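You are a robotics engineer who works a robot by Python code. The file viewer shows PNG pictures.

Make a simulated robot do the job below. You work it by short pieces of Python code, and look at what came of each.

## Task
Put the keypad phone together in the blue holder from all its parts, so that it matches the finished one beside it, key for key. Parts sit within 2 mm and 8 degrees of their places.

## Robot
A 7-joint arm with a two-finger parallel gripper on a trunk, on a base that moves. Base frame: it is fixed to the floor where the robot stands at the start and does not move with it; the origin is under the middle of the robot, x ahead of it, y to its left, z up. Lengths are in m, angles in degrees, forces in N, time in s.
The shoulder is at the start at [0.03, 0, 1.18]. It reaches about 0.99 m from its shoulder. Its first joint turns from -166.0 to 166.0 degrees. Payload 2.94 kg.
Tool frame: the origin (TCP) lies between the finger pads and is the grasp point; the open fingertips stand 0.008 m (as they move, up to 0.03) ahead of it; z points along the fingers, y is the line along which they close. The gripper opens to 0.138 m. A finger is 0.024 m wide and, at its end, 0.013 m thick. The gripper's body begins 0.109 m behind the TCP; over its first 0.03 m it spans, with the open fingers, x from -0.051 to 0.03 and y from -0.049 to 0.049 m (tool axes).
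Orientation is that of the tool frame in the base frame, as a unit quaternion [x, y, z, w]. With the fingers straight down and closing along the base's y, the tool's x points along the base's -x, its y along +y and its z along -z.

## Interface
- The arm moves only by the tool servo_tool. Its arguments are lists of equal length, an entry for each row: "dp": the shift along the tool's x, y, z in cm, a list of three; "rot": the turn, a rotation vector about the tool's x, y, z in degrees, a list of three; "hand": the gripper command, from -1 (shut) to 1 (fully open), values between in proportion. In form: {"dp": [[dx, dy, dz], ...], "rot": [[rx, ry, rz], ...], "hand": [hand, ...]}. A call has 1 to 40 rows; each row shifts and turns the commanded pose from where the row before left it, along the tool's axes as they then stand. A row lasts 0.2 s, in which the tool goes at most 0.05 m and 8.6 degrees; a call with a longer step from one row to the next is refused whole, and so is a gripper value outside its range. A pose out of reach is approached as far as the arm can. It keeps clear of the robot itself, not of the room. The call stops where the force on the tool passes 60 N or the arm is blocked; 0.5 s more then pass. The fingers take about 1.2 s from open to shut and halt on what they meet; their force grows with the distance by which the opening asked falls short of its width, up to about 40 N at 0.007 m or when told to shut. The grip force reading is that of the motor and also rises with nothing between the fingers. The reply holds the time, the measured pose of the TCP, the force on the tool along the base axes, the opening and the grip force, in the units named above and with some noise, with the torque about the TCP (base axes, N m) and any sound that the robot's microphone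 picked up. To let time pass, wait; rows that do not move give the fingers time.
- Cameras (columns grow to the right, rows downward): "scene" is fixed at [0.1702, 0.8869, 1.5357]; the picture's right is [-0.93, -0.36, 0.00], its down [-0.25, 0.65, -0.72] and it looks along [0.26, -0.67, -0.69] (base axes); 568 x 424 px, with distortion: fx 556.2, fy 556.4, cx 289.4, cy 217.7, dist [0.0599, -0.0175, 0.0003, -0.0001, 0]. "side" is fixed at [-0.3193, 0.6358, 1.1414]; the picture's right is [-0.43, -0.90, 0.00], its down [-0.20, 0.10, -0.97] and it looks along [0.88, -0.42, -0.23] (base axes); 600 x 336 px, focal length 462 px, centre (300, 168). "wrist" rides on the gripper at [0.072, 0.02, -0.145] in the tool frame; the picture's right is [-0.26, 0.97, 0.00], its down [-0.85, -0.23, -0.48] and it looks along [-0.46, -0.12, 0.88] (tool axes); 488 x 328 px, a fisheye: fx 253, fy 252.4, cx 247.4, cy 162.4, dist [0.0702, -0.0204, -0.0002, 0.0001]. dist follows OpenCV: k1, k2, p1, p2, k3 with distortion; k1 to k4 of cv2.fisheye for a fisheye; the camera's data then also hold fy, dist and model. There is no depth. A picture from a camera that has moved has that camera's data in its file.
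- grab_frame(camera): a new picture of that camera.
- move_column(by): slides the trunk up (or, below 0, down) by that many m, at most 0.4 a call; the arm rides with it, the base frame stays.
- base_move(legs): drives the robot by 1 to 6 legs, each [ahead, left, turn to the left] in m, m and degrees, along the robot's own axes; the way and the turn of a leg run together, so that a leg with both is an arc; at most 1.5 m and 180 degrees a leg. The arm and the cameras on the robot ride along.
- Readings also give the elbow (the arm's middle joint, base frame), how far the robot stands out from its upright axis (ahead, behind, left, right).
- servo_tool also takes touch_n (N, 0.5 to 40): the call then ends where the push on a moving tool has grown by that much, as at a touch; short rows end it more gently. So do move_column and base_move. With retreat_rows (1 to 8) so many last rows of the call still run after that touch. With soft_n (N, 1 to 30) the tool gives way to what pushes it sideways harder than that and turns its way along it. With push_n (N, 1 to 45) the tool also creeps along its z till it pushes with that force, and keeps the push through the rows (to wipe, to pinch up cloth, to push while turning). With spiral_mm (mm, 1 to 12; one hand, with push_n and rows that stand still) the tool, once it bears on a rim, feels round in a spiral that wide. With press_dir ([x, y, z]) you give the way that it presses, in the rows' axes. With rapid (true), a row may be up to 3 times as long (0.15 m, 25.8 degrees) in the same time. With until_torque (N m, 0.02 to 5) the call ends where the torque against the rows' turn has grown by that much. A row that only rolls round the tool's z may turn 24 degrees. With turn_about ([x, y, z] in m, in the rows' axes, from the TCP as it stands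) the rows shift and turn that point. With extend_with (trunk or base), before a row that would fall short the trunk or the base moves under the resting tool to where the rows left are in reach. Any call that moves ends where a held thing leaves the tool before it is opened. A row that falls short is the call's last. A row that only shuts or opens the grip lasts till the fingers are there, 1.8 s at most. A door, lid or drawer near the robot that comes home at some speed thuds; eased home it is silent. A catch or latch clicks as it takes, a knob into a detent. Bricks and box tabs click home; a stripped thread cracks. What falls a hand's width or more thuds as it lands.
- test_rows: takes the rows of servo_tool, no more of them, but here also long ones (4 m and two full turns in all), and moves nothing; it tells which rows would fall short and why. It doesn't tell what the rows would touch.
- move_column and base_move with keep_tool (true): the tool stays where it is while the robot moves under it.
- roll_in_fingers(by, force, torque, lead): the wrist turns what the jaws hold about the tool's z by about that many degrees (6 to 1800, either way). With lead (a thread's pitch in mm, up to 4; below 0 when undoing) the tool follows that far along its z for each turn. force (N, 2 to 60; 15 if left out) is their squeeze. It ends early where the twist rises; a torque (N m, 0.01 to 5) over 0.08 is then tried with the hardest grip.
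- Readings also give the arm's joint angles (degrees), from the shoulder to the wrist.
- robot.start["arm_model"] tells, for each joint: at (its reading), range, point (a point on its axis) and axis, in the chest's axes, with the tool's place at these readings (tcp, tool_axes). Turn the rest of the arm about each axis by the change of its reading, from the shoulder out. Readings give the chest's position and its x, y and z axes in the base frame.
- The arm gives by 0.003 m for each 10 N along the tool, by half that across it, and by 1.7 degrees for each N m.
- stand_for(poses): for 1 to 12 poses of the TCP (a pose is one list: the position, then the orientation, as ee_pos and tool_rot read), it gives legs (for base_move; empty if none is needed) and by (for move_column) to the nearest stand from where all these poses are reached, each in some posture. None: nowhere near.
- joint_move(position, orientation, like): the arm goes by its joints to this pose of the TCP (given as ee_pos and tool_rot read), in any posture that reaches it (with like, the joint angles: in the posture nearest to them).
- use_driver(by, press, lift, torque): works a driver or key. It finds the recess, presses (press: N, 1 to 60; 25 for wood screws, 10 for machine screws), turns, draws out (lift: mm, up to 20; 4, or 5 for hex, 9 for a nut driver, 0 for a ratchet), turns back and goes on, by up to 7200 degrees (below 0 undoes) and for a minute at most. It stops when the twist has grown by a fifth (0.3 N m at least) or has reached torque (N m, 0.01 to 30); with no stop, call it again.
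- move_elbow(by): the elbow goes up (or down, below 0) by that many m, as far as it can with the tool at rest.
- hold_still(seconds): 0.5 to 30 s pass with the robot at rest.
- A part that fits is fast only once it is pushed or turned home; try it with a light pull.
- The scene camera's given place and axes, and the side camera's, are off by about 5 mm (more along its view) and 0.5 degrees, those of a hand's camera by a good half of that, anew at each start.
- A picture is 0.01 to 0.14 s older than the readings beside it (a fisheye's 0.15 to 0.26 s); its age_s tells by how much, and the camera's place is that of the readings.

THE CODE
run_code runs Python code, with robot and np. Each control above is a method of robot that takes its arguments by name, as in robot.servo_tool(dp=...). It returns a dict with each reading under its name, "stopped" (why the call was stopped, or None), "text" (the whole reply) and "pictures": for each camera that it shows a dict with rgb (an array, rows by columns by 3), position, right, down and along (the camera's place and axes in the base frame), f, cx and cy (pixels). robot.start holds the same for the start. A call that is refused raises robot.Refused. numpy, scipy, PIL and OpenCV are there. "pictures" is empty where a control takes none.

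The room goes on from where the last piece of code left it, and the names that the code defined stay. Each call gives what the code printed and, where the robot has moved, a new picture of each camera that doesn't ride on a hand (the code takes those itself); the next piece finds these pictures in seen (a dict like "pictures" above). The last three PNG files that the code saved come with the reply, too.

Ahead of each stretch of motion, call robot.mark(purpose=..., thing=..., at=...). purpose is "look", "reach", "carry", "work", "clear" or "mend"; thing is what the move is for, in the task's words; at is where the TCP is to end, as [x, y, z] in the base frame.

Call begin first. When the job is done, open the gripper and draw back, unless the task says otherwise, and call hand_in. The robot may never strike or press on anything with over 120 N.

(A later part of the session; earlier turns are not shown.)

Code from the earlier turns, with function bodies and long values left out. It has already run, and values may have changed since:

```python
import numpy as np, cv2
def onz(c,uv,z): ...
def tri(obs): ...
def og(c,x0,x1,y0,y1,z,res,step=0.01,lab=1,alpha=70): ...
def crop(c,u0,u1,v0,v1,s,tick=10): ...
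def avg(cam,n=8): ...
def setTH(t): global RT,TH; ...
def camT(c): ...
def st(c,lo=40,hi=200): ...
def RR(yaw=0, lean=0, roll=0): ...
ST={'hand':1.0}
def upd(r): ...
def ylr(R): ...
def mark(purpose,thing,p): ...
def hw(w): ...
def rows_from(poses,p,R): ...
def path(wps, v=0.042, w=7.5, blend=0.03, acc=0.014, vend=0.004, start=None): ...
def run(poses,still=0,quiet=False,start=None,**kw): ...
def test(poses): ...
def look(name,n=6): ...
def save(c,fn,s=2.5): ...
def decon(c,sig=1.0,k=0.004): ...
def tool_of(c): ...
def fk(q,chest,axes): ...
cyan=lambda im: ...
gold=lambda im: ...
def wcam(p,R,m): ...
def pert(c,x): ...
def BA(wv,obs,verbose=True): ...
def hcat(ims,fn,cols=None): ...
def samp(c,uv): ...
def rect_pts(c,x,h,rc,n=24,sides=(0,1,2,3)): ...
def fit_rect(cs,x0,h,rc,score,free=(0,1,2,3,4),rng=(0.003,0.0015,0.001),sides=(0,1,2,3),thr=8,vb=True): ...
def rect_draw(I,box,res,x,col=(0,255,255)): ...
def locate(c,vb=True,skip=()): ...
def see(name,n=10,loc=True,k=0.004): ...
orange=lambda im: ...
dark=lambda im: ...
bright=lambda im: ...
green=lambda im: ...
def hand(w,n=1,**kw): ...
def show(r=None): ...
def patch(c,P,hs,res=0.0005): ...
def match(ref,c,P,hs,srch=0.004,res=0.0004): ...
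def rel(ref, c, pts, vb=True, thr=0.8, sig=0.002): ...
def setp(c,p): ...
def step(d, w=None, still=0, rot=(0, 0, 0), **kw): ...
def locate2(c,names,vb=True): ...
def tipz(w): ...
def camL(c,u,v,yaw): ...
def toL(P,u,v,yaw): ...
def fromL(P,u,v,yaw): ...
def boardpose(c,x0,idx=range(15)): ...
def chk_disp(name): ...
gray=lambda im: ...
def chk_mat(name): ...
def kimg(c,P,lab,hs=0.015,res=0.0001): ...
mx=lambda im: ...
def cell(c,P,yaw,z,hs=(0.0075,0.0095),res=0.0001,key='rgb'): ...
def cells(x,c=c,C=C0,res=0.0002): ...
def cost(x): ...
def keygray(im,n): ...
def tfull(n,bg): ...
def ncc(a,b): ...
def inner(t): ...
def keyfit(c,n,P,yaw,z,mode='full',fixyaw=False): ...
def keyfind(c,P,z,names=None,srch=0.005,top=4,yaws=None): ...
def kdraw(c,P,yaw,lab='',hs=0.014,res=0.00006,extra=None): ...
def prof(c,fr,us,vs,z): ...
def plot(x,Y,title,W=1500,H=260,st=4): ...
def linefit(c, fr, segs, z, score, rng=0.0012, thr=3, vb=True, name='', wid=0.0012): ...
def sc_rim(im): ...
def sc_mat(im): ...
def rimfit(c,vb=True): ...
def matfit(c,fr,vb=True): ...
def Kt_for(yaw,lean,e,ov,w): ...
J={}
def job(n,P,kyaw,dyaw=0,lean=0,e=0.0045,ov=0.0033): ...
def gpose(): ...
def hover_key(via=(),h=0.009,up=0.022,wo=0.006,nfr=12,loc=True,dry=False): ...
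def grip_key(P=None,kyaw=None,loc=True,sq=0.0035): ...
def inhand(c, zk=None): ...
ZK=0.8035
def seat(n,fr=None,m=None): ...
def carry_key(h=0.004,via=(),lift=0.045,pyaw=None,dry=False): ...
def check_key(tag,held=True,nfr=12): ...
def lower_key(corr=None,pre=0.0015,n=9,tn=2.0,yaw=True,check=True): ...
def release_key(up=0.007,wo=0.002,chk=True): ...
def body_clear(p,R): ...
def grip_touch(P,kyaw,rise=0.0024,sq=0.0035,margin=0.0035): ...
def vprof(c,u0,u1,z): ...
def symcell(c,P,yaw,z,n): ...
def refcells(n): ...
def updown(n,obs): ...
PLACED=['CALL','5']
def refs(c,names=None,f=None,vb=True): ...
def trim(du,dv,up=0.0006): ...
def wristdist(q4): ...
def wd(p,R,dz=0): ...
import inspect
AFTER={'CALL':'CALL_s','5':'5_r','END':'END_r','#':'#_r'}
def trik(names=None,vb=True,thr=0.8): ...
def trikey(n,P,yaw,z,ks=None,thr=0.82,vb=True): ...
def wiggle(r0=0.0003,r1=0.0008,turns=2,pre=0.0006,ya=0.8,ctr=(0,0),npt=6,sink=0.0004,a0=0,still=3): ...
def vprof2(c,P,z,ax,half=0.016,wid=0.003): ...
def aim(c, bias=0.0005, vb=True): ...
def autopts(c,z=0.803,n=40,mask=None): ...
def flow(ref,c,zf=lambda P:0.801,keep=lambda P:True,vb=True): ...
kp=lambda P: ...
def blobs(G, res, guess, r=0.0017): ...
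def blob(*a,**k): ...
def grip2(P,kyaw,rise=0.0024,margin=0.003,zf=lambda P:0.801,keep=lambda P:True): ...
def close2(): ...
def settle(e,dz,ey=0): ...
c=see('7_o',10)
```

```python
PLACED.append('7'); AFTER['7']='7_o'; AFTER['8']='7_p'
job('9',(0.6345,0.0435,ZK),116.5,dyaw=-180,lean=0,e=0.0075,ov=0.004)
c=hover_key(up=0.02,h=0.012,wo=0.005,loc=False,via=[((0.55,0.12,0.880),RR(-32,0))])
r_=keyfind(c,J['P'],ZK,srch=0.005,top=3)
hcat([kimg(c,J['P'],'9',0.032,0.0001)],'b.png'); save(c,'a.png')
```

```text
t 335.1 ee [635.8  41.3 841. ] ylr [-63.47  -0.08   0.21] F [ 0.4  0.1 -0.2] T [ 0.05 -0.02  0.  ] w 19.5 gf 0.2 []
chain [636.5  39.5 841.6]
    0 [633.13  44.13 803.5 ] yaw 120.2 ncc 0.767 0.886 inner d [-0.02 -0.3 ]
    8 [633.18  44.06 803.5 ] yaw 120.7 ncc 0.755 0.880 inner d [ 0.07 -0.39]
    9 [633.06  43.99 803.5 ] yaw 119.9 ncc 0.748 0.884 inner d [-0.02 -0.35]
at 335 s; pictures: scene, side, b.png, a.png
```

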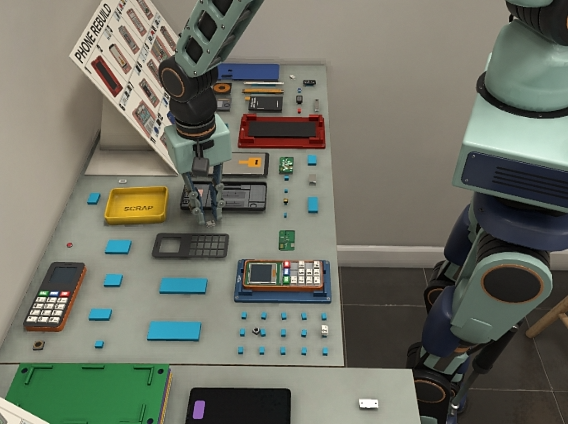

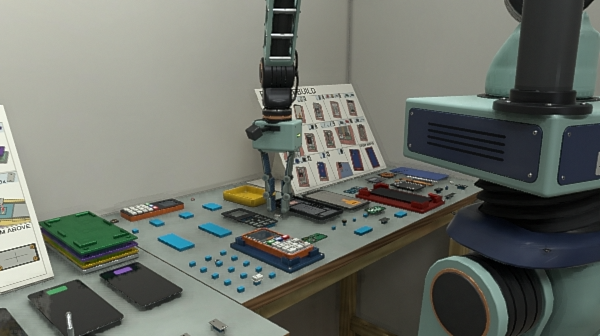

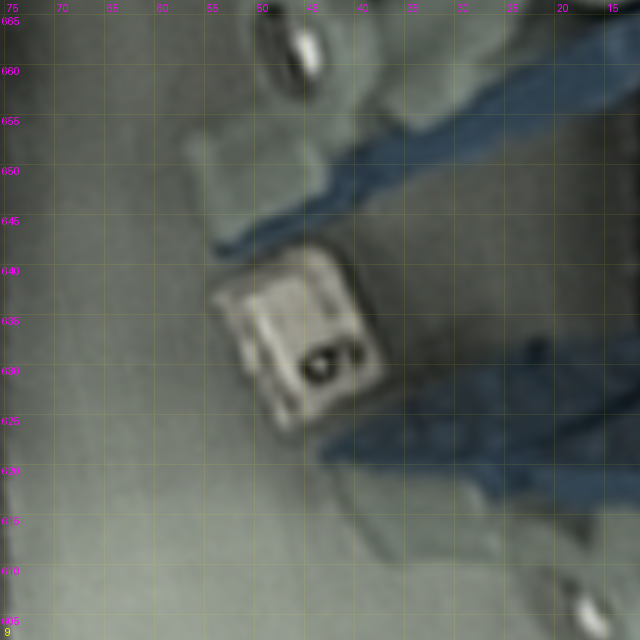

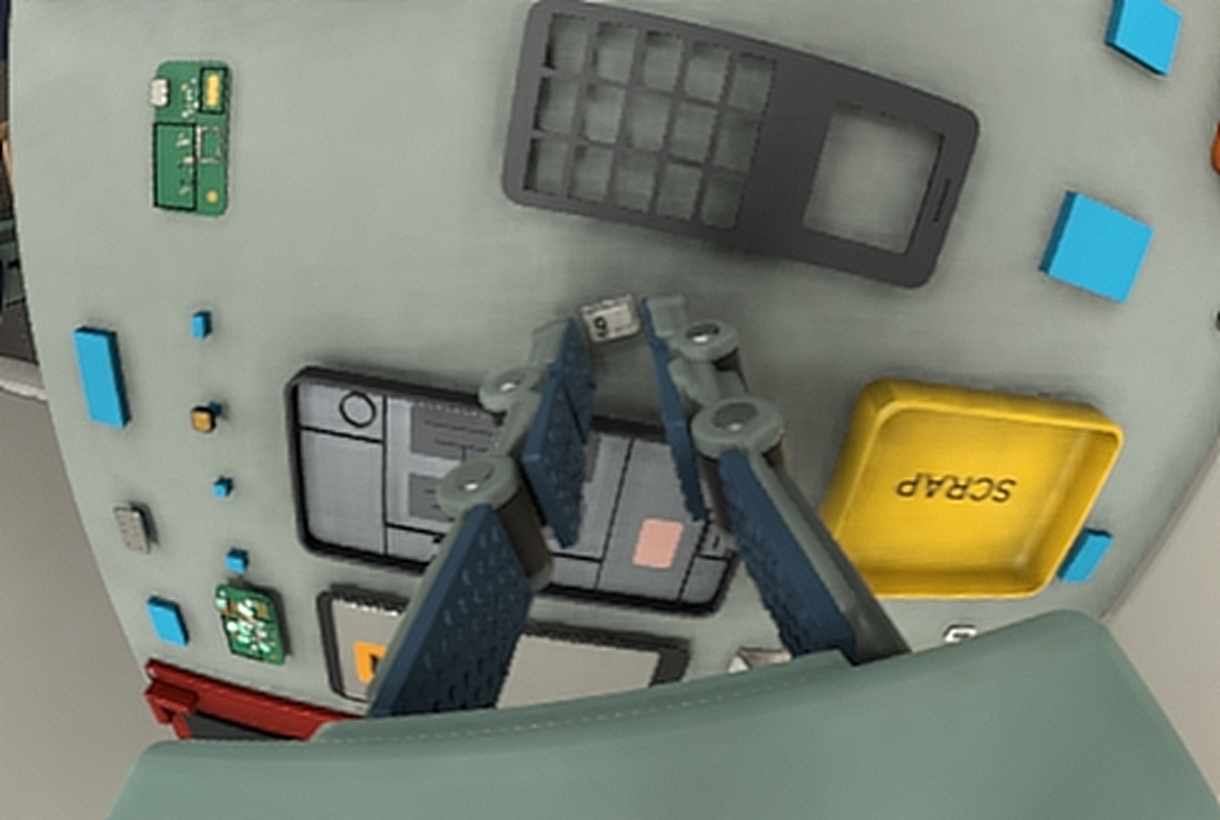

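```python
Q=np.array([0.6331,0.0438,ZK])
src=inspect.getsource(grip2).replace("0.0008<up<rise+0.0005","0.0006<up<0.00205"); exec(src)
c=grip2(Q,118.3,rise=0.0019,zf=lambda P:0.803)
```

```text
t 337.5 ee [634.1  39.4 830.7] ylr [-6.173e+01 -1.100e-01 -4.000e-02] F [ 0.1  0.6 -0.5] T [0.01 0.01 0.02] w 19.5 gf 0.1 ['stopped in row 4: the force on the tool changed by as much as was asked; the commanded pose now lies on the ro']
touch: ee z 830.7 model z 828.0
remaining [0.44 0.24 1.48] yaw 117.2 ncc 0.74 0.89
t 338.3 ee [635.2  38.2 831. ] ylr [-61.73  -0.15   0.07] F [-0.3 -0.4 -0.2] T [ 0.01 -0.03 -0.02] w 19.5 gf 0.0 []
   flow n 80 tool - ref [-0.2   0.52  1.75] by ee [ 1.03 -1.24  0.3 ] medres 0.04
t 339.1 ee [635.2  38.2 831.1] ylr [-61.73  -0.15   0.07] F [-0.   0.3  0.5] T [-0.04 -0.01 -0.02] w 14.3 gf 16.7 []
t 339.6 ee [635.2  38.2 831.1] ylr [-61.73  -0.15   0.07] F [-0.1  0.1  0.4] T [-0.03 -0.01 -0.04] w 14.3 gf 16.8 []
   flow n 80 tool - ref [-0.18  0.49  1.92] by ee [ 1.03 -1.24  0.4 ] medres 0.05
in hand [ 5.39 -0.2  26.41] planned [ 4.5   0.   25.97] full-fit d [-0.16  0.12] dyaw -0.8 ncc 0.69 0.85
at 340 s; pictures: scene, side, a.png
```

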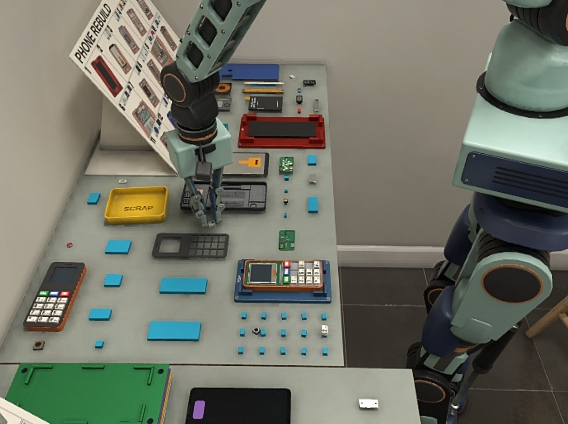

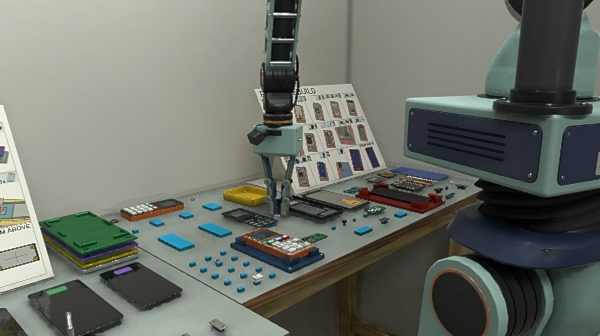

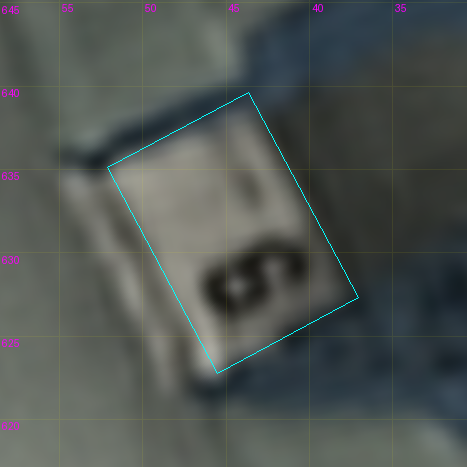

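```python
c=carry_key(h=0.0095,lift=0.035,via=[((0.545,0.10,0.885),RR(-120,0))])
e=aim(c,bias=0.0005); o=refs(c); save(c,'a.png')
```

```text
t 344.3 ee [446.7 160.6 862.8] ylr [-179.31   -0.      0.  ] F [ 0.2  0.1 -0.2] T [ 0.    0.   -0.06] w 14.3 gf 16.4 []
locate n 12 tool [448.78 159.12 862.67] -ee [ 2.09 -1.43 -0.13] ylr [-1.7928e+02  1.0000e-01 -6.0000e-02] medres 0.05
rim [4.9466e+02 1.7824e+02 1.7000e-01] n [(1, 0.0), (22, 0.14)]
mat [464.   177.94   0.58] n [(2, 0.09), (3, 0.06)]
   mat in rim [-30.66  -0.2 ] 0.41
in hand [ 5.44 -0.29 26.41] planned [ 5.39 -0.   26.41] full-fit d [ 1.61 -0.02] dyaw -7.0 ncc 0.50 0.73
   key - seat (by mat) [ 2.57 -1.32 10.54] (by rim) [ 1.94 -1.21 10.54] yaw 0.15
in hand [ 5.44 -0.29 26.41] planned [ 5.39 -0.   26.41] full-fit d [ 1.61 -0.02] dyaw -7.0 ncc 0.50 0.73
   AIM refs 7 mat [-0.81  0.29] rot 0.24 | key - pocket [ 2.87 -1.68] height 9.92 yaw 0.31
   refs {'CALL': ((-1.12, 0.35), 0.98), '5': ((-1.09, 0.64), 0.87), 'END': ((-1.07, 0.77), 0.97), '#': ((-1.27, 0.4), 0.81), '6': ((-1.05, 0.64), 0.8), 'MENU': ((-1.08, 0.71), 0.98), '4': ((-1.11, 0.42), 0.95), '1': ((-1.14, 0.37), 0.93), '7': ((-1.21, 0.43), 0.94)}
at 344 s; pictures: scene, side, b.png, a.png
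```

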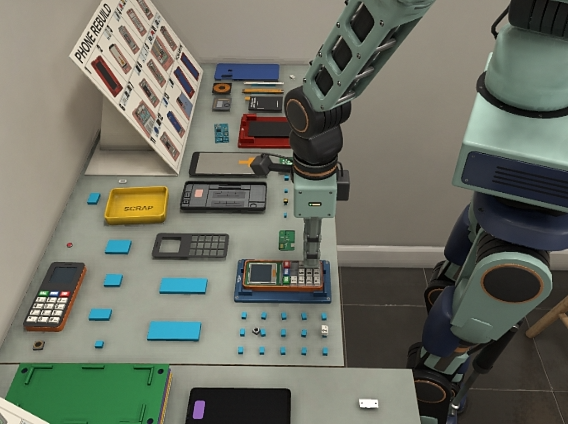

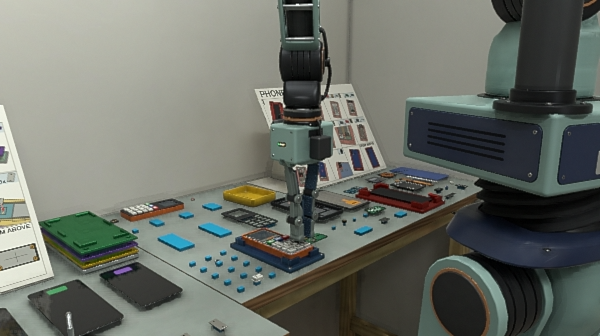

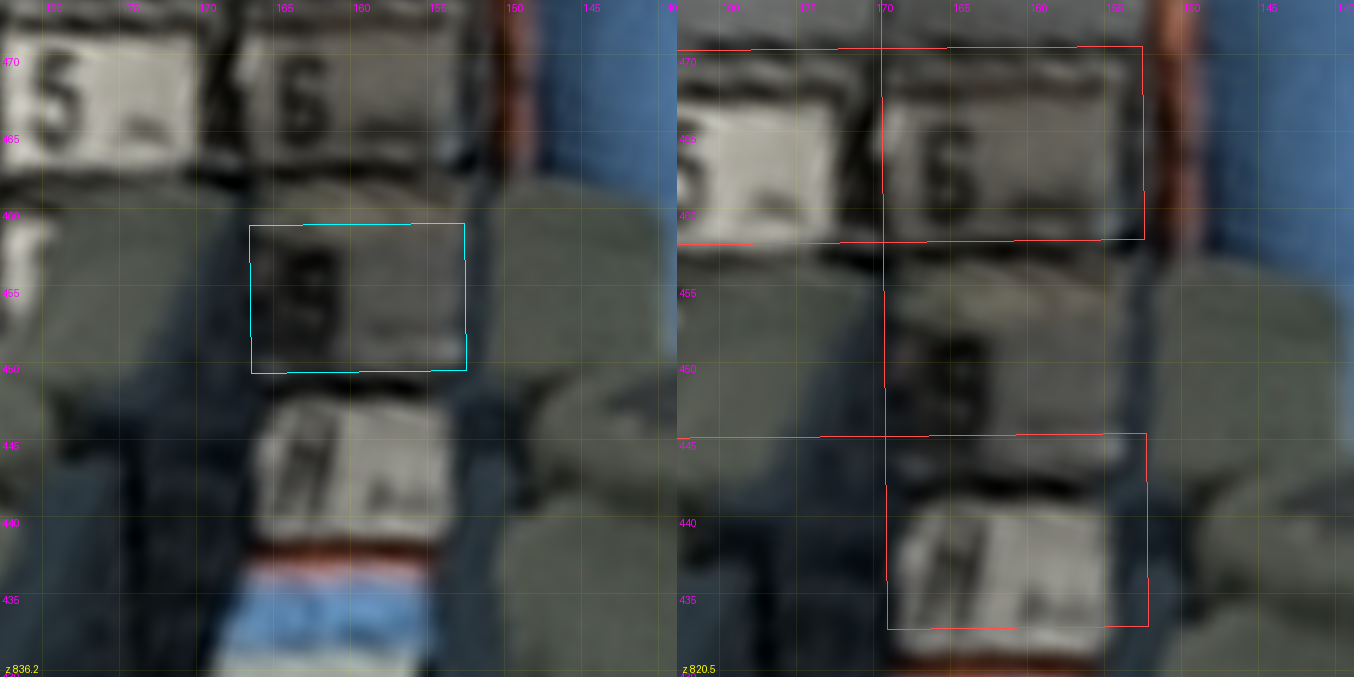

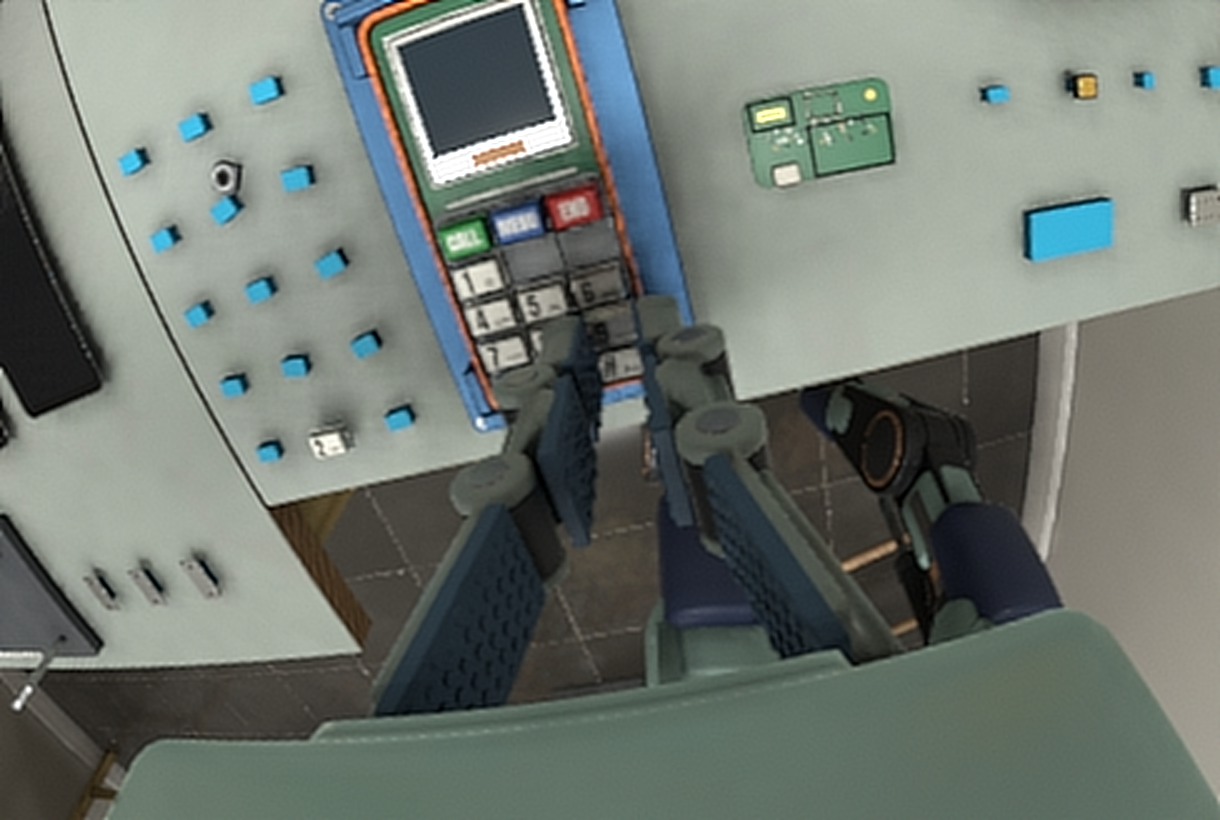

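```python
settle([0.0027,-0.0016],-0.0053,J['ey'])
c=check_key('_p2'); e=aim(c,bias=0.0005); print('tips',(c['tp'][2]-tipz(c['w']))*1000)
```

```text
t 345.6 ee [443.7 161.7 858.2] ylr [-179.31   -0.      0.  ] F [ 0.4 -0.1 -0.2] T [0.   0.01 0.  ] w 14.3 gf 16.9 []
locate n 12 tool [447.21 159.74 857.51] -ee [ 3.52 -1.93 -0.69] ylr [-1.7916e+02  1.7000e-01  9.0000e-02] medres 0.05
rim [4.9459e+02 1.7820e+02 2.2000e-01] n [(1, 0.0), (21, 0.13)]
mat [464.76 177.94   0.93] n [(3, 0.52), (3, 0.09)]
   mat in rim [-29.84  -0.14] 0.71
in hand [ 5.48 -0.35 26.41] planned [ 5.39 -0.   26.41] full-fit d [0.1  0.01] dyaw 0.0 ncc 0.58 0.73
   key - seat (by mat) [ 0.15 -0.62  5.38] (by rim) [ 0.42 -0.51  5.38] yaw -0.09
in hand [ 5.48 -0.35 26.41] planned [ 5.39 -0.   26.41] full-fit d [0.1  0.01] dyaw 0.0 ncc 0.58 0.73
   AIM refs 7 mat [-0.57  0.36] rot 0.23 | key - pocket [ 1.12 -1.08] height 4.76 yaw 0.39
tips 827.4114155638528
at 346 s; pictures: scene, side, b.png
```

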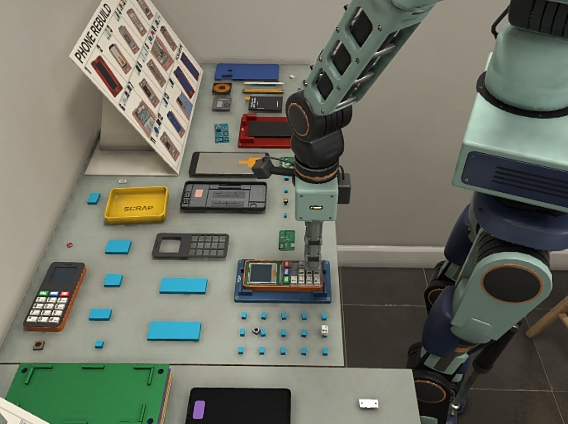

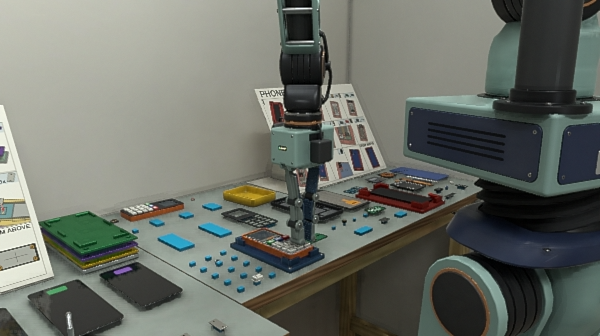

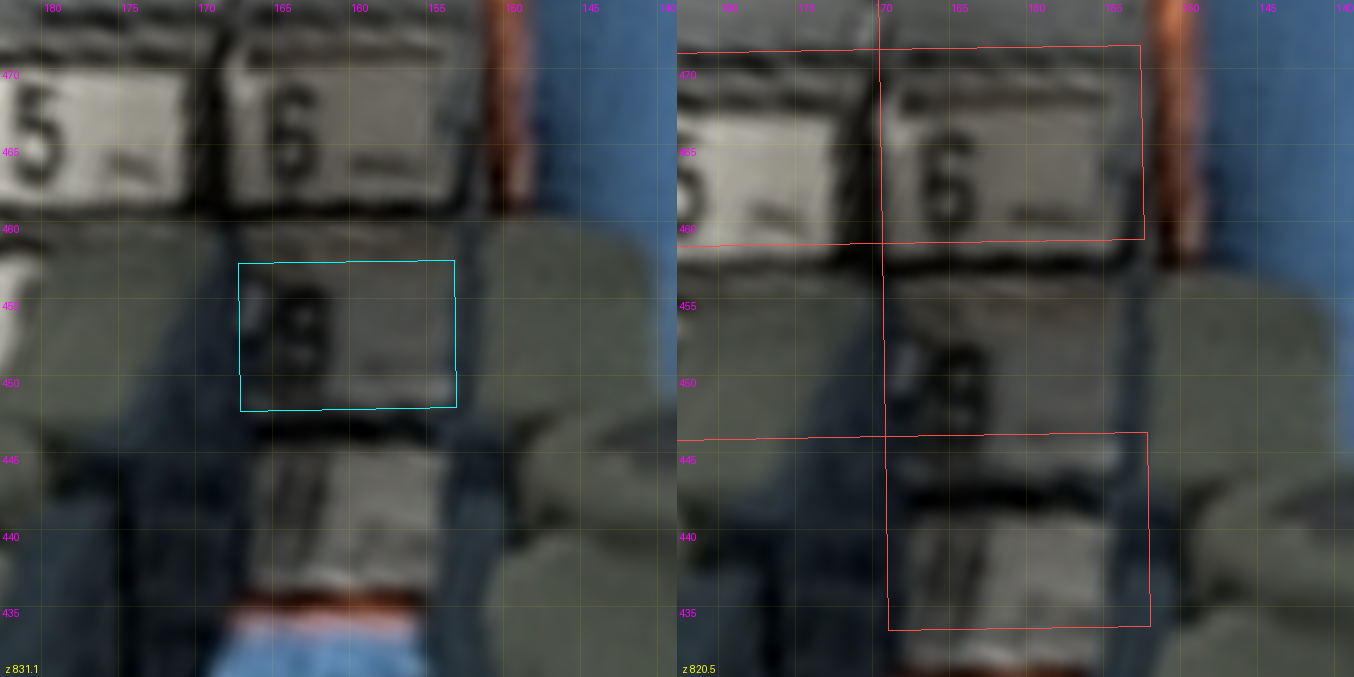

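```python
step([[-0.0007,0.0007,-0.0002],[-0.00035,0.00035,-0.0003]],still=3)
c=check_key('_p3'); e=aim(c,bias=0.0005); print('tips',(c['tp'][2]-tipz(c['w']))*1000)
```

```text
t 346.7 ee [444.4 161.6 858.1] ylr [-179.2   -0.     0. ] F [-0.  -0.3  0.1] T [0.   0.04 0.03] w 14.3 gf 16.9 []
locate n 12 tool [445.68 161.34 857.24] -ee [ 1.26 -0.27 -0.86] ylr [-1.7928e+02  0.0000e+00  5.0000e-02] medres 0.06
rim [493.8  178.56   0.6 ] n [(0, None), (21, 0.17)]
mat [4.6407e+02 1.7822e+02 5.0000e-02] n [(2, 0.15), (3, 0.25)]
   mat in rim [-29.74  -0.03] -0.54
in hand [ 5.49 -0.29 26.41] planned [ 5.39 -0.   26.41] full-fit d [0.44 0.05] dyaw 0.4 ncc 0.55 0.73
   key - seat (by mat) [-0.34  0.47  5.12] (by rim) [-0.35  0.96  5.12] yaw 0.66
in hand [ 5.49 -0.29 26.41] planned [ 5.39 -0.   26.41] full-fit d [0.44 0.05] dyaw 0.4 ncc 0.55 0.73
   AIM refs 7 mat [-0.08  0.22] rot -0.13 | key - pocket [-0.04  0.48] height 4.50 yaw 0.25
tips 827.1435640882738
at 347 s; pictures: scene, side, b.png
```

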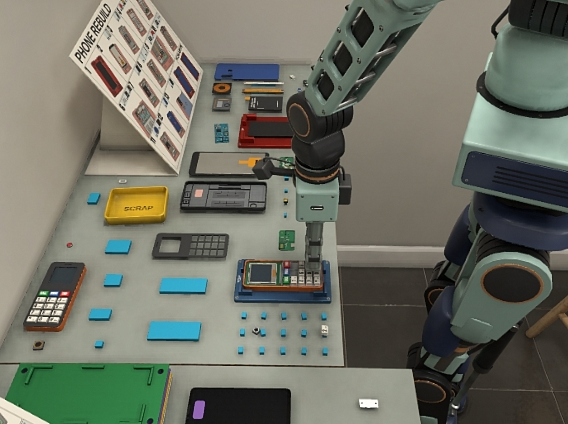

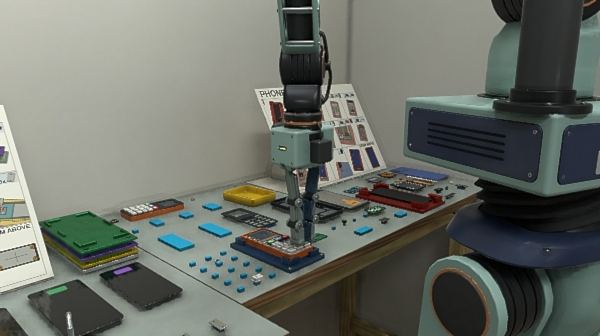

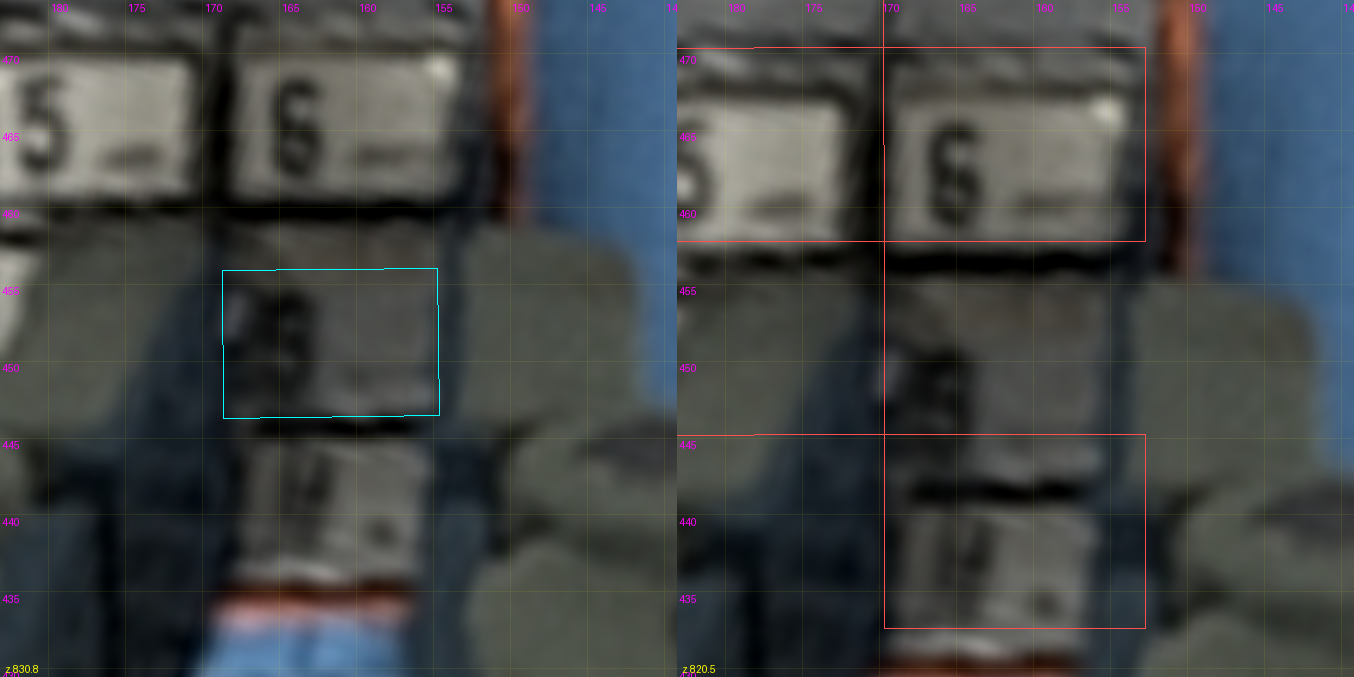

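```python
step([[0,-0.0004,-0.0004]]+[[0,0,-0.0005]]*5,touch_n=1.5)
c=check_key('_d'); e=aim(c,bias=0.0005); print('tips',(c['tp'][2]-tipz(c['w']))*1000); refs(c)
```

```text
t 348.2 ee [444.3 161.6 857.6] ylr [-179.2   -0.     0. ] F [ 0.6 -0.4  0.2] T [ 0.   -0.02 -0.01] w 14.3 gf 17.1 ['stopped in row 5: the force on the tool changed by as much as was asked; the commanded pose now lies on the ro']
locate n 12 tool [445.69 161.34 856.57] -ee [ 1.36 -0.3  -1.03] ylr [-1.7927e+02  0.0000e+00  6.0000e-02] medres 0.04
rim [4.9380e+02 1.7823e+02 1.5000e-01] n [(0, None), (21, 0.15)]
mat [4.6401e+02 1.7812e+02 2.4000e-01] n [(3, 0.05), (3, 0.19)]
   mat in rim [-29.8   -0.03] 0.1
in hand [ 5.46 -0.32 26.41] planned [ 5.39 -0.   26.41] full-fit d [0.27 0.03] dyaw 0.3 ncc 0.55 0.74
   key - seat (by mat) [-0.35  0.64  4.46] (by rim) [-0.22  0.98  4.46] yaw 0.48
in hand [ 5.46 -0.32 26.41] planned [ 5.39 -0.   26.41] full-fit d [0.27 0.03] dyaw 0.3 ncc 0.55 0.74
   AIM refs 7 mat [-0.11  0.31] rot 0.19 | key - pocket [0.02 0.47] height 3.84 yaw 0.39
tips 826.4767854759771
   refs {'CALL': ((-0.37, 0.38), 0.98), '5': ((-0.39, 0.64), 0.84), 'END': ((-0.29, 0.6), 0.96), '6': ((-0.35, 0.75), 0.92), 'MENU': ((-0.41, 0.67), 0.96), '4': ((-0.4, 0.47), 0.95), '1': ((-0.42, 0.36), 0.95), '7': ((-0.46, 0.37), 0.93)}
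at 348 s; pictures: scene, side, b.png
```

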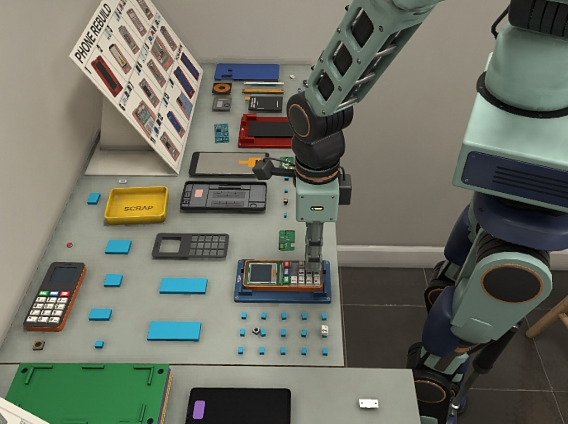

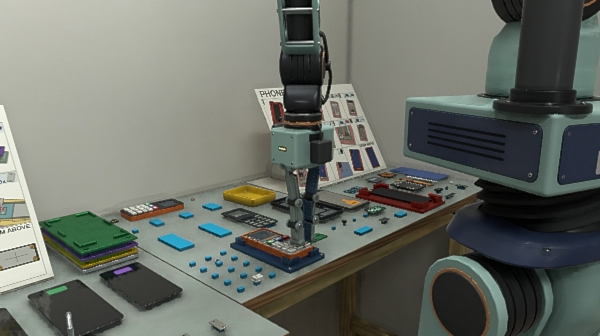

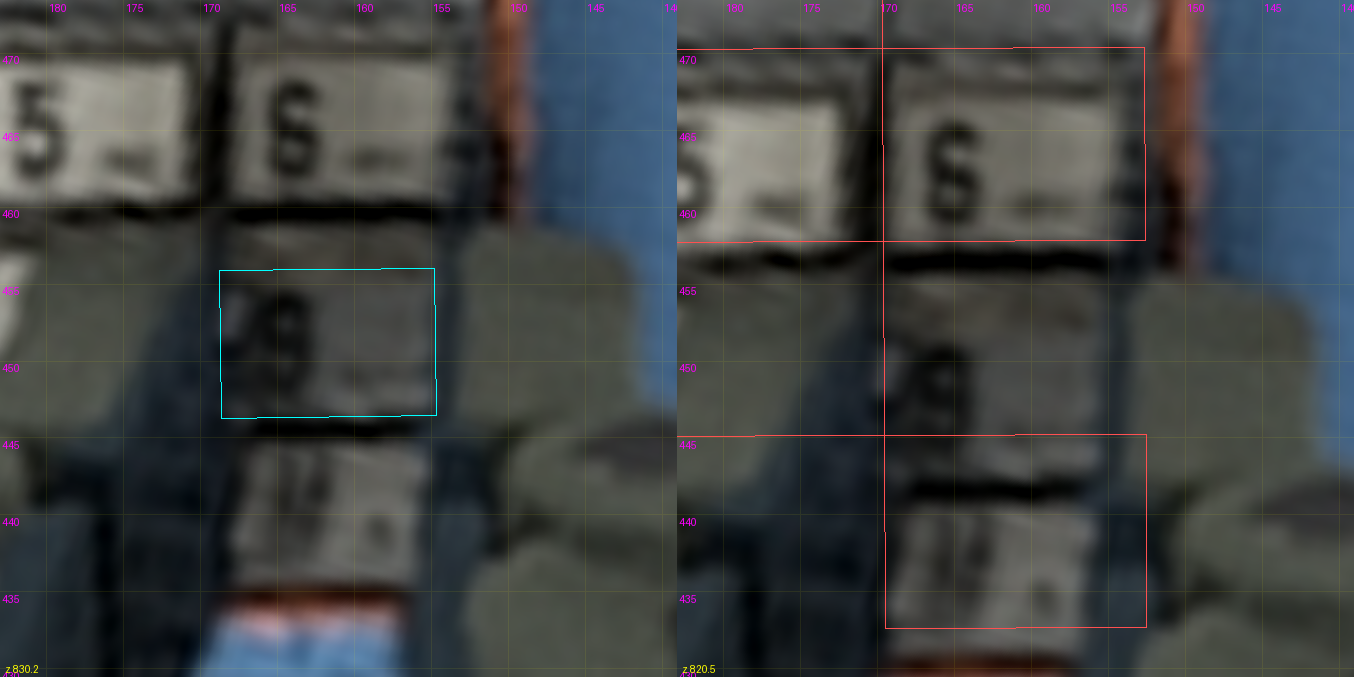

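```python
step([[0,-0.0005,0.0002]],still=3)
c=check_key('_d2'); e=aim(c,bias=0.0005); print('tips',(c['tp'][2]-tipz(c['w']))*1000)
```

```text
t 349.0 ee [444.3 161.6 858.6] ylr [-179.2   -0.     0. ] F [-0.   0.3 -0.1] T [-0.    0.02 -0.01] w 14.3 gf 16.5 []
locate n 12 tool [445.61 161.25 857.83] -ee [ 1.29 -0.4  -0.77] ylr [-1.7928e+02  1.0000e-02  5.0000e-02] medres 0.04
rim [4.9444e+02 1.7826e+02 2.3000e-01] n [(0, None), (21, 0.19)]
mat [4.6381e+02 1.7811e+02 2.2000e-01] n [(2, 0.2), (2, 0.08)]
   mat in rim [-3.063e+01 -3.000e-02] -0.01
in hand [ 5.42 -0.34 26.41] planned [ 5.39 -0.   26.41] full-fit d [0.72 0.01] dyaw 0.5 ncc 0.52 0.73
   key - seat (by mat) [-0.27  0.58  5.72] (by rim) [-1.    0.95  5.72] yaw 0.50
in hand [ 5.42 -0.34 26.41] planned [ 5.39 -0.   26.41] full-fit d [0.72 0.01] dyaw 0.5 ncc 0.52 0.73
   AIM refs 7 mat [-0.75  0.33] rot 0.09 | key - pocket [-0.08  0.38] height 5.10 yaw 0.40
tips 827.7383765980854
at 349 s; pictures: scene, side, b.png
```

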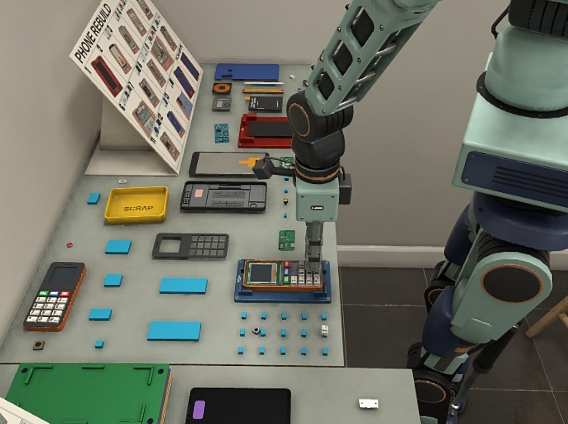

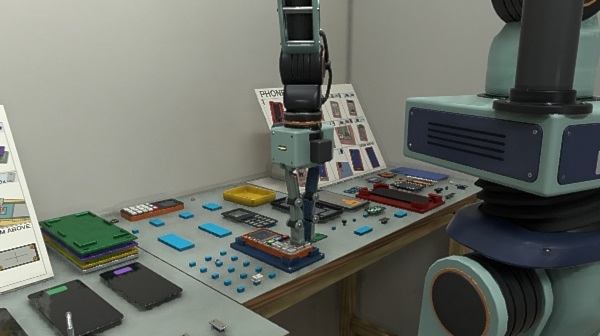

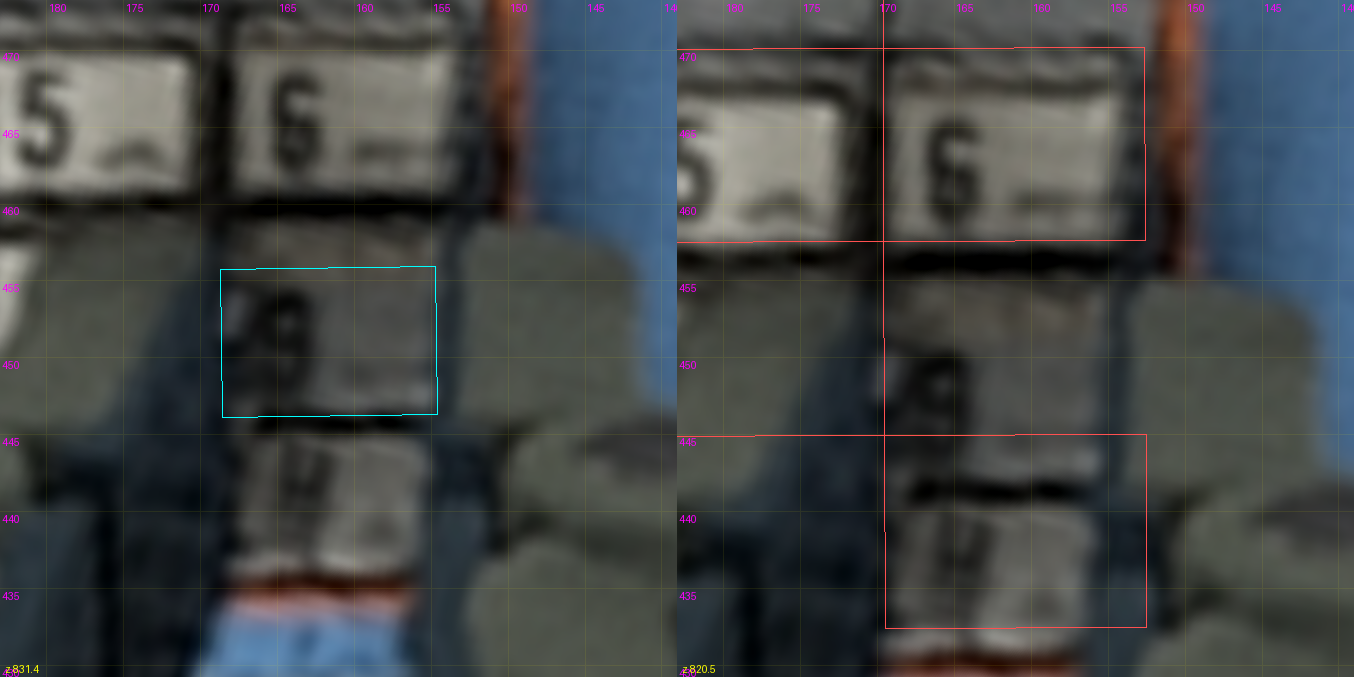

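```python
step([[0,-0.0004,-0.0005],[0,0,-0.0006]],still=3)
c=check_key('_d3'); e=aim(c,bias=0.0005); print('tips',(c['tp'][2]-tipz(c['w']))*1000)
```

```text
t 350.1 ee [443.3 162.3 858.3] ylr [-179.31   -0.      0.  ] F [-0.2  0.   0.1] T [-0.02  0.03 -0.02] w 14.3 gf 17.2 []
locate n 12 tool [445.85 160.25 856.62] -ee [ 2.58 -2.   -1.68] ylr [-1.7933e+02  1.5000e-01 -4.0000e-02] medres 0.08
rim [4.9450e+02 1.7816e+02 5.0000e-02] n [(1, 0.0), (21, 0.14)]
mat [ 4.6404e+02  1.7804e+02 -2.5000e-01] n [(3, 0.08), (2, 0.01)]
   mat in rim [-30.46  -0.1 ] -0.3
in hand [ 5.47 -0.32 26.41] planned [ 5.39 -0.   26.41] full-fit d [0.27 0.01] dyaw 0.2 ncc 0.59 0.75
   key - seat (by mat) [-0.14 -0.44  4.49] (by rim) [-0.78 -0.08  4.49] yaw 0.91
in hand [ 5.47 -0.32 26.41] planned [ 5.39 -0.   26.41] full-fit d [0.27 0.01] dyaw 0.2 ncc 0.59 0.75
   AIM refs 7 mat [-0.78  0.34] rot 0.20 | key - pocket [ 0.13 -0.61] height 3.87 yaw 0.42
tips 826.5232749161114
at 350 s; pictures: scene, side, b.png
```

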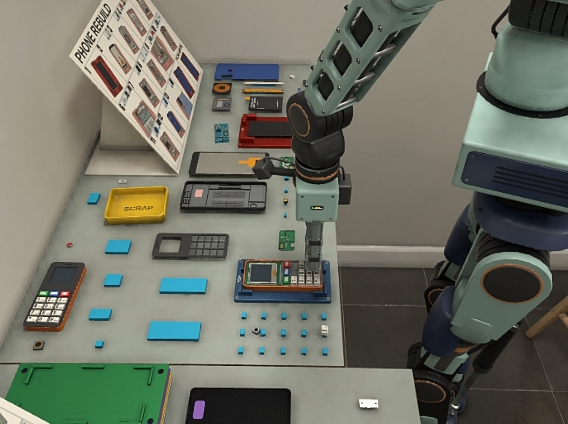

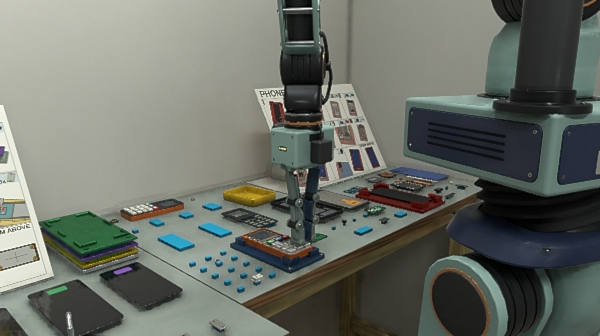

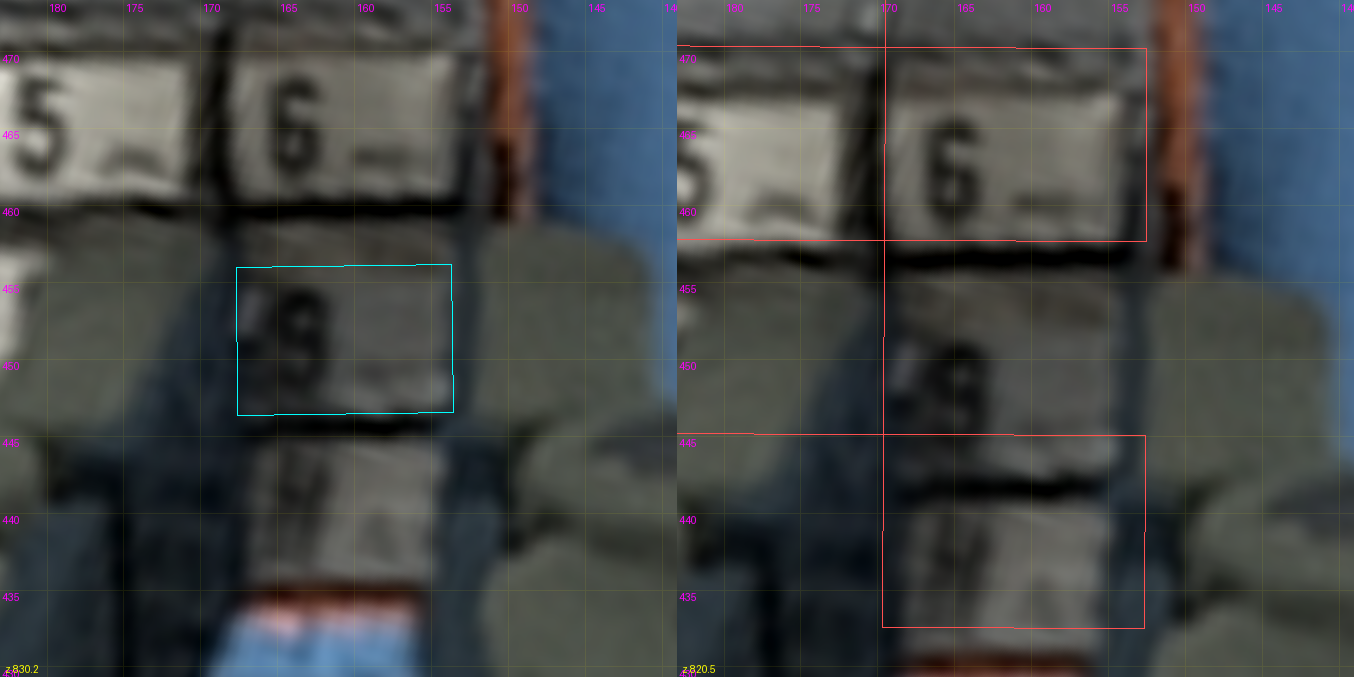

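```python
step([[0,0.00065,0]],still=3)
c=check_key('_d4'); e=aim(c,bias=0.0005); print('tips',(c['tp'][2]-tipz(c['w']))*1000)
```

```text
t 351.0 ee [443.3 162.3 858.3] ylr [-179.2   -0.     0. ] F [0. 0. 0.] T [ 0.02 -0.03  0.04] w 14.3 gf 16.7 []
locate n 12 tool [445.83 160.29 856.61] -ee [ 2.56 -1.96 -1.69] ylr [-1.7933e+02  1.5000e-01 -4.0000e-02] medres 0.08
rim [4.9454e+02 1.7819e+02 7.0000e-02] n [(1, 0.0), (21, 0.14)]
mat [ 4.6406e+02  1.7813e+02 -3.9000e-01] n [(2, 0.02), (2, 0.03)]
   mat in rim [-3.048e+01 -3.000e-02] -0.46
in hand [ 5.44 -0.3  26.41] planned [ 5.39 -0.   26.41] full-fit d [0.28 0.01] dyaw 0.5 ncc 0.58 0.75
   key - seat (by mat) [-0.17 -0.53  4.48] (by rim) [-0.89 -0.06  4.48] yaw 1.06
in hand [ 5.44 -0.3  26.41] planned [ 5.39 -0.   26.41] full-fit d [0.28 0.01] dyaw 0.5 ncc 0.58 0.75
   AIM refs 7 mat [-0.79  0.36] rot 0.19 | key - pocket [ 0.03 -0.61] height 3.86 yaw 0.41
tips 826.5142516107527
at 351 s; pictures: scene, side, b.png
```

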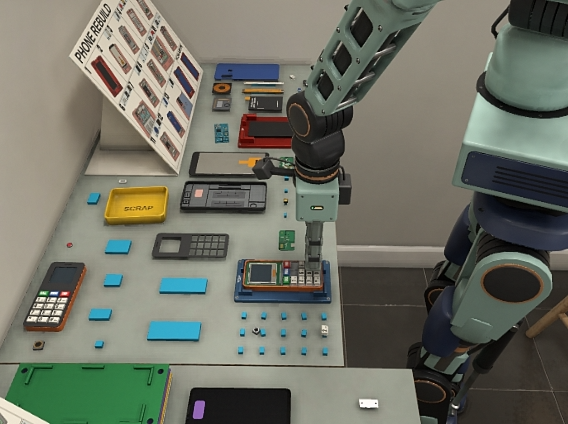

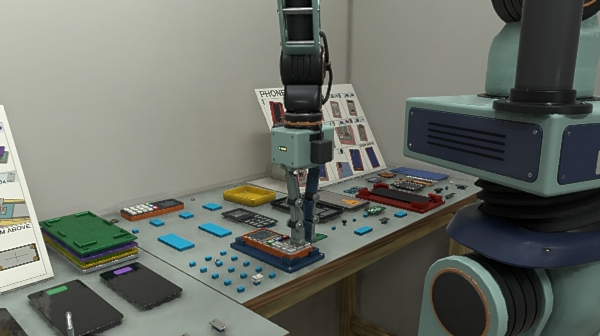

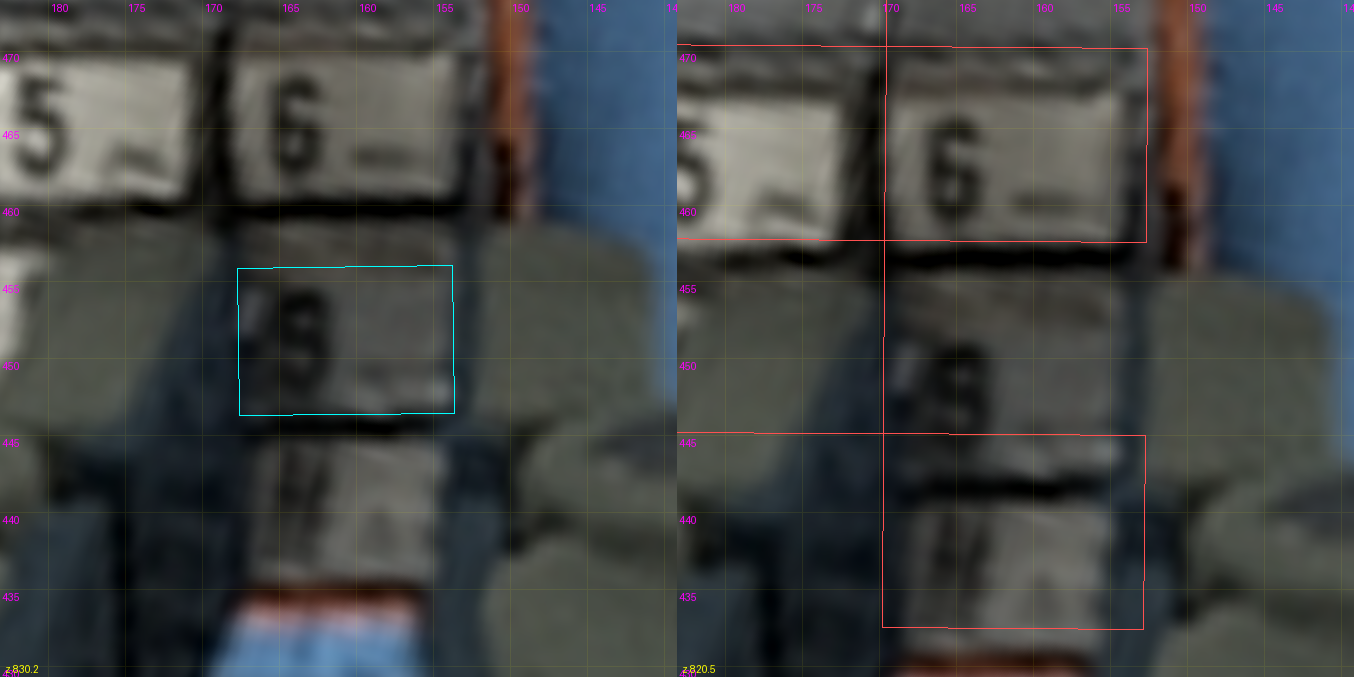

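```python
step([[0,0.0003,0]],still=3)
c=check_key('_d5'); e=aim(c,bias=0.0005); print('tips',(c['tp'][2]-tipz(c['w']))*1000)
```

```text
t 351.9 ee [444.  163.6 856.7] ylr [-179.2   -0.     0. ] F [0.2 0.2 0. ] T [-0.07 -0.02 -0.02] w 14.3 gf 16.6 []
locate n 12 tool [445.71 161.31 856.64] -ee [ 1.73 -2.28 -0.06] ylr [-1.7931e+02  1.0000e-02  1.0000e-02] medres 0.05
rim [4.9380e+02 1.7822e+02 1.0000e-01] n [(0, None), (21, 0.11)]
mat [ 4.6401e+02  1.7824e+02 -2.8000e-01] n [(2, 0.0), (3, 0.14)]
   mat in rim [-29.79   0.07] -0.37
in hand [ 5.45 -0.31 26.41] planned [ 5.39 -0.   26.41] full-fit d [0.29 0.04] dyaw 0.5 ncc 0.58 0.75
   key - seat (by mat) [-0.2   0.38  4.52] (by rim) [-0.2   0.94  4.52] yaw 0.97
in hand [ 5.45 -0.31 26.41] planned [ 5.39 -0.   26.41] full-fit d [0.29 0.04] dyaw 0.5 ncc 0.58 0.75
   AIM refs 7 mat [-0.13  0.32] rot 0.19 | key - pocket [0.06 0.41] height 3.90 yaw 0.41
tips 826.5436383383494
at 352 s; pictures: scene, side, b.png
```

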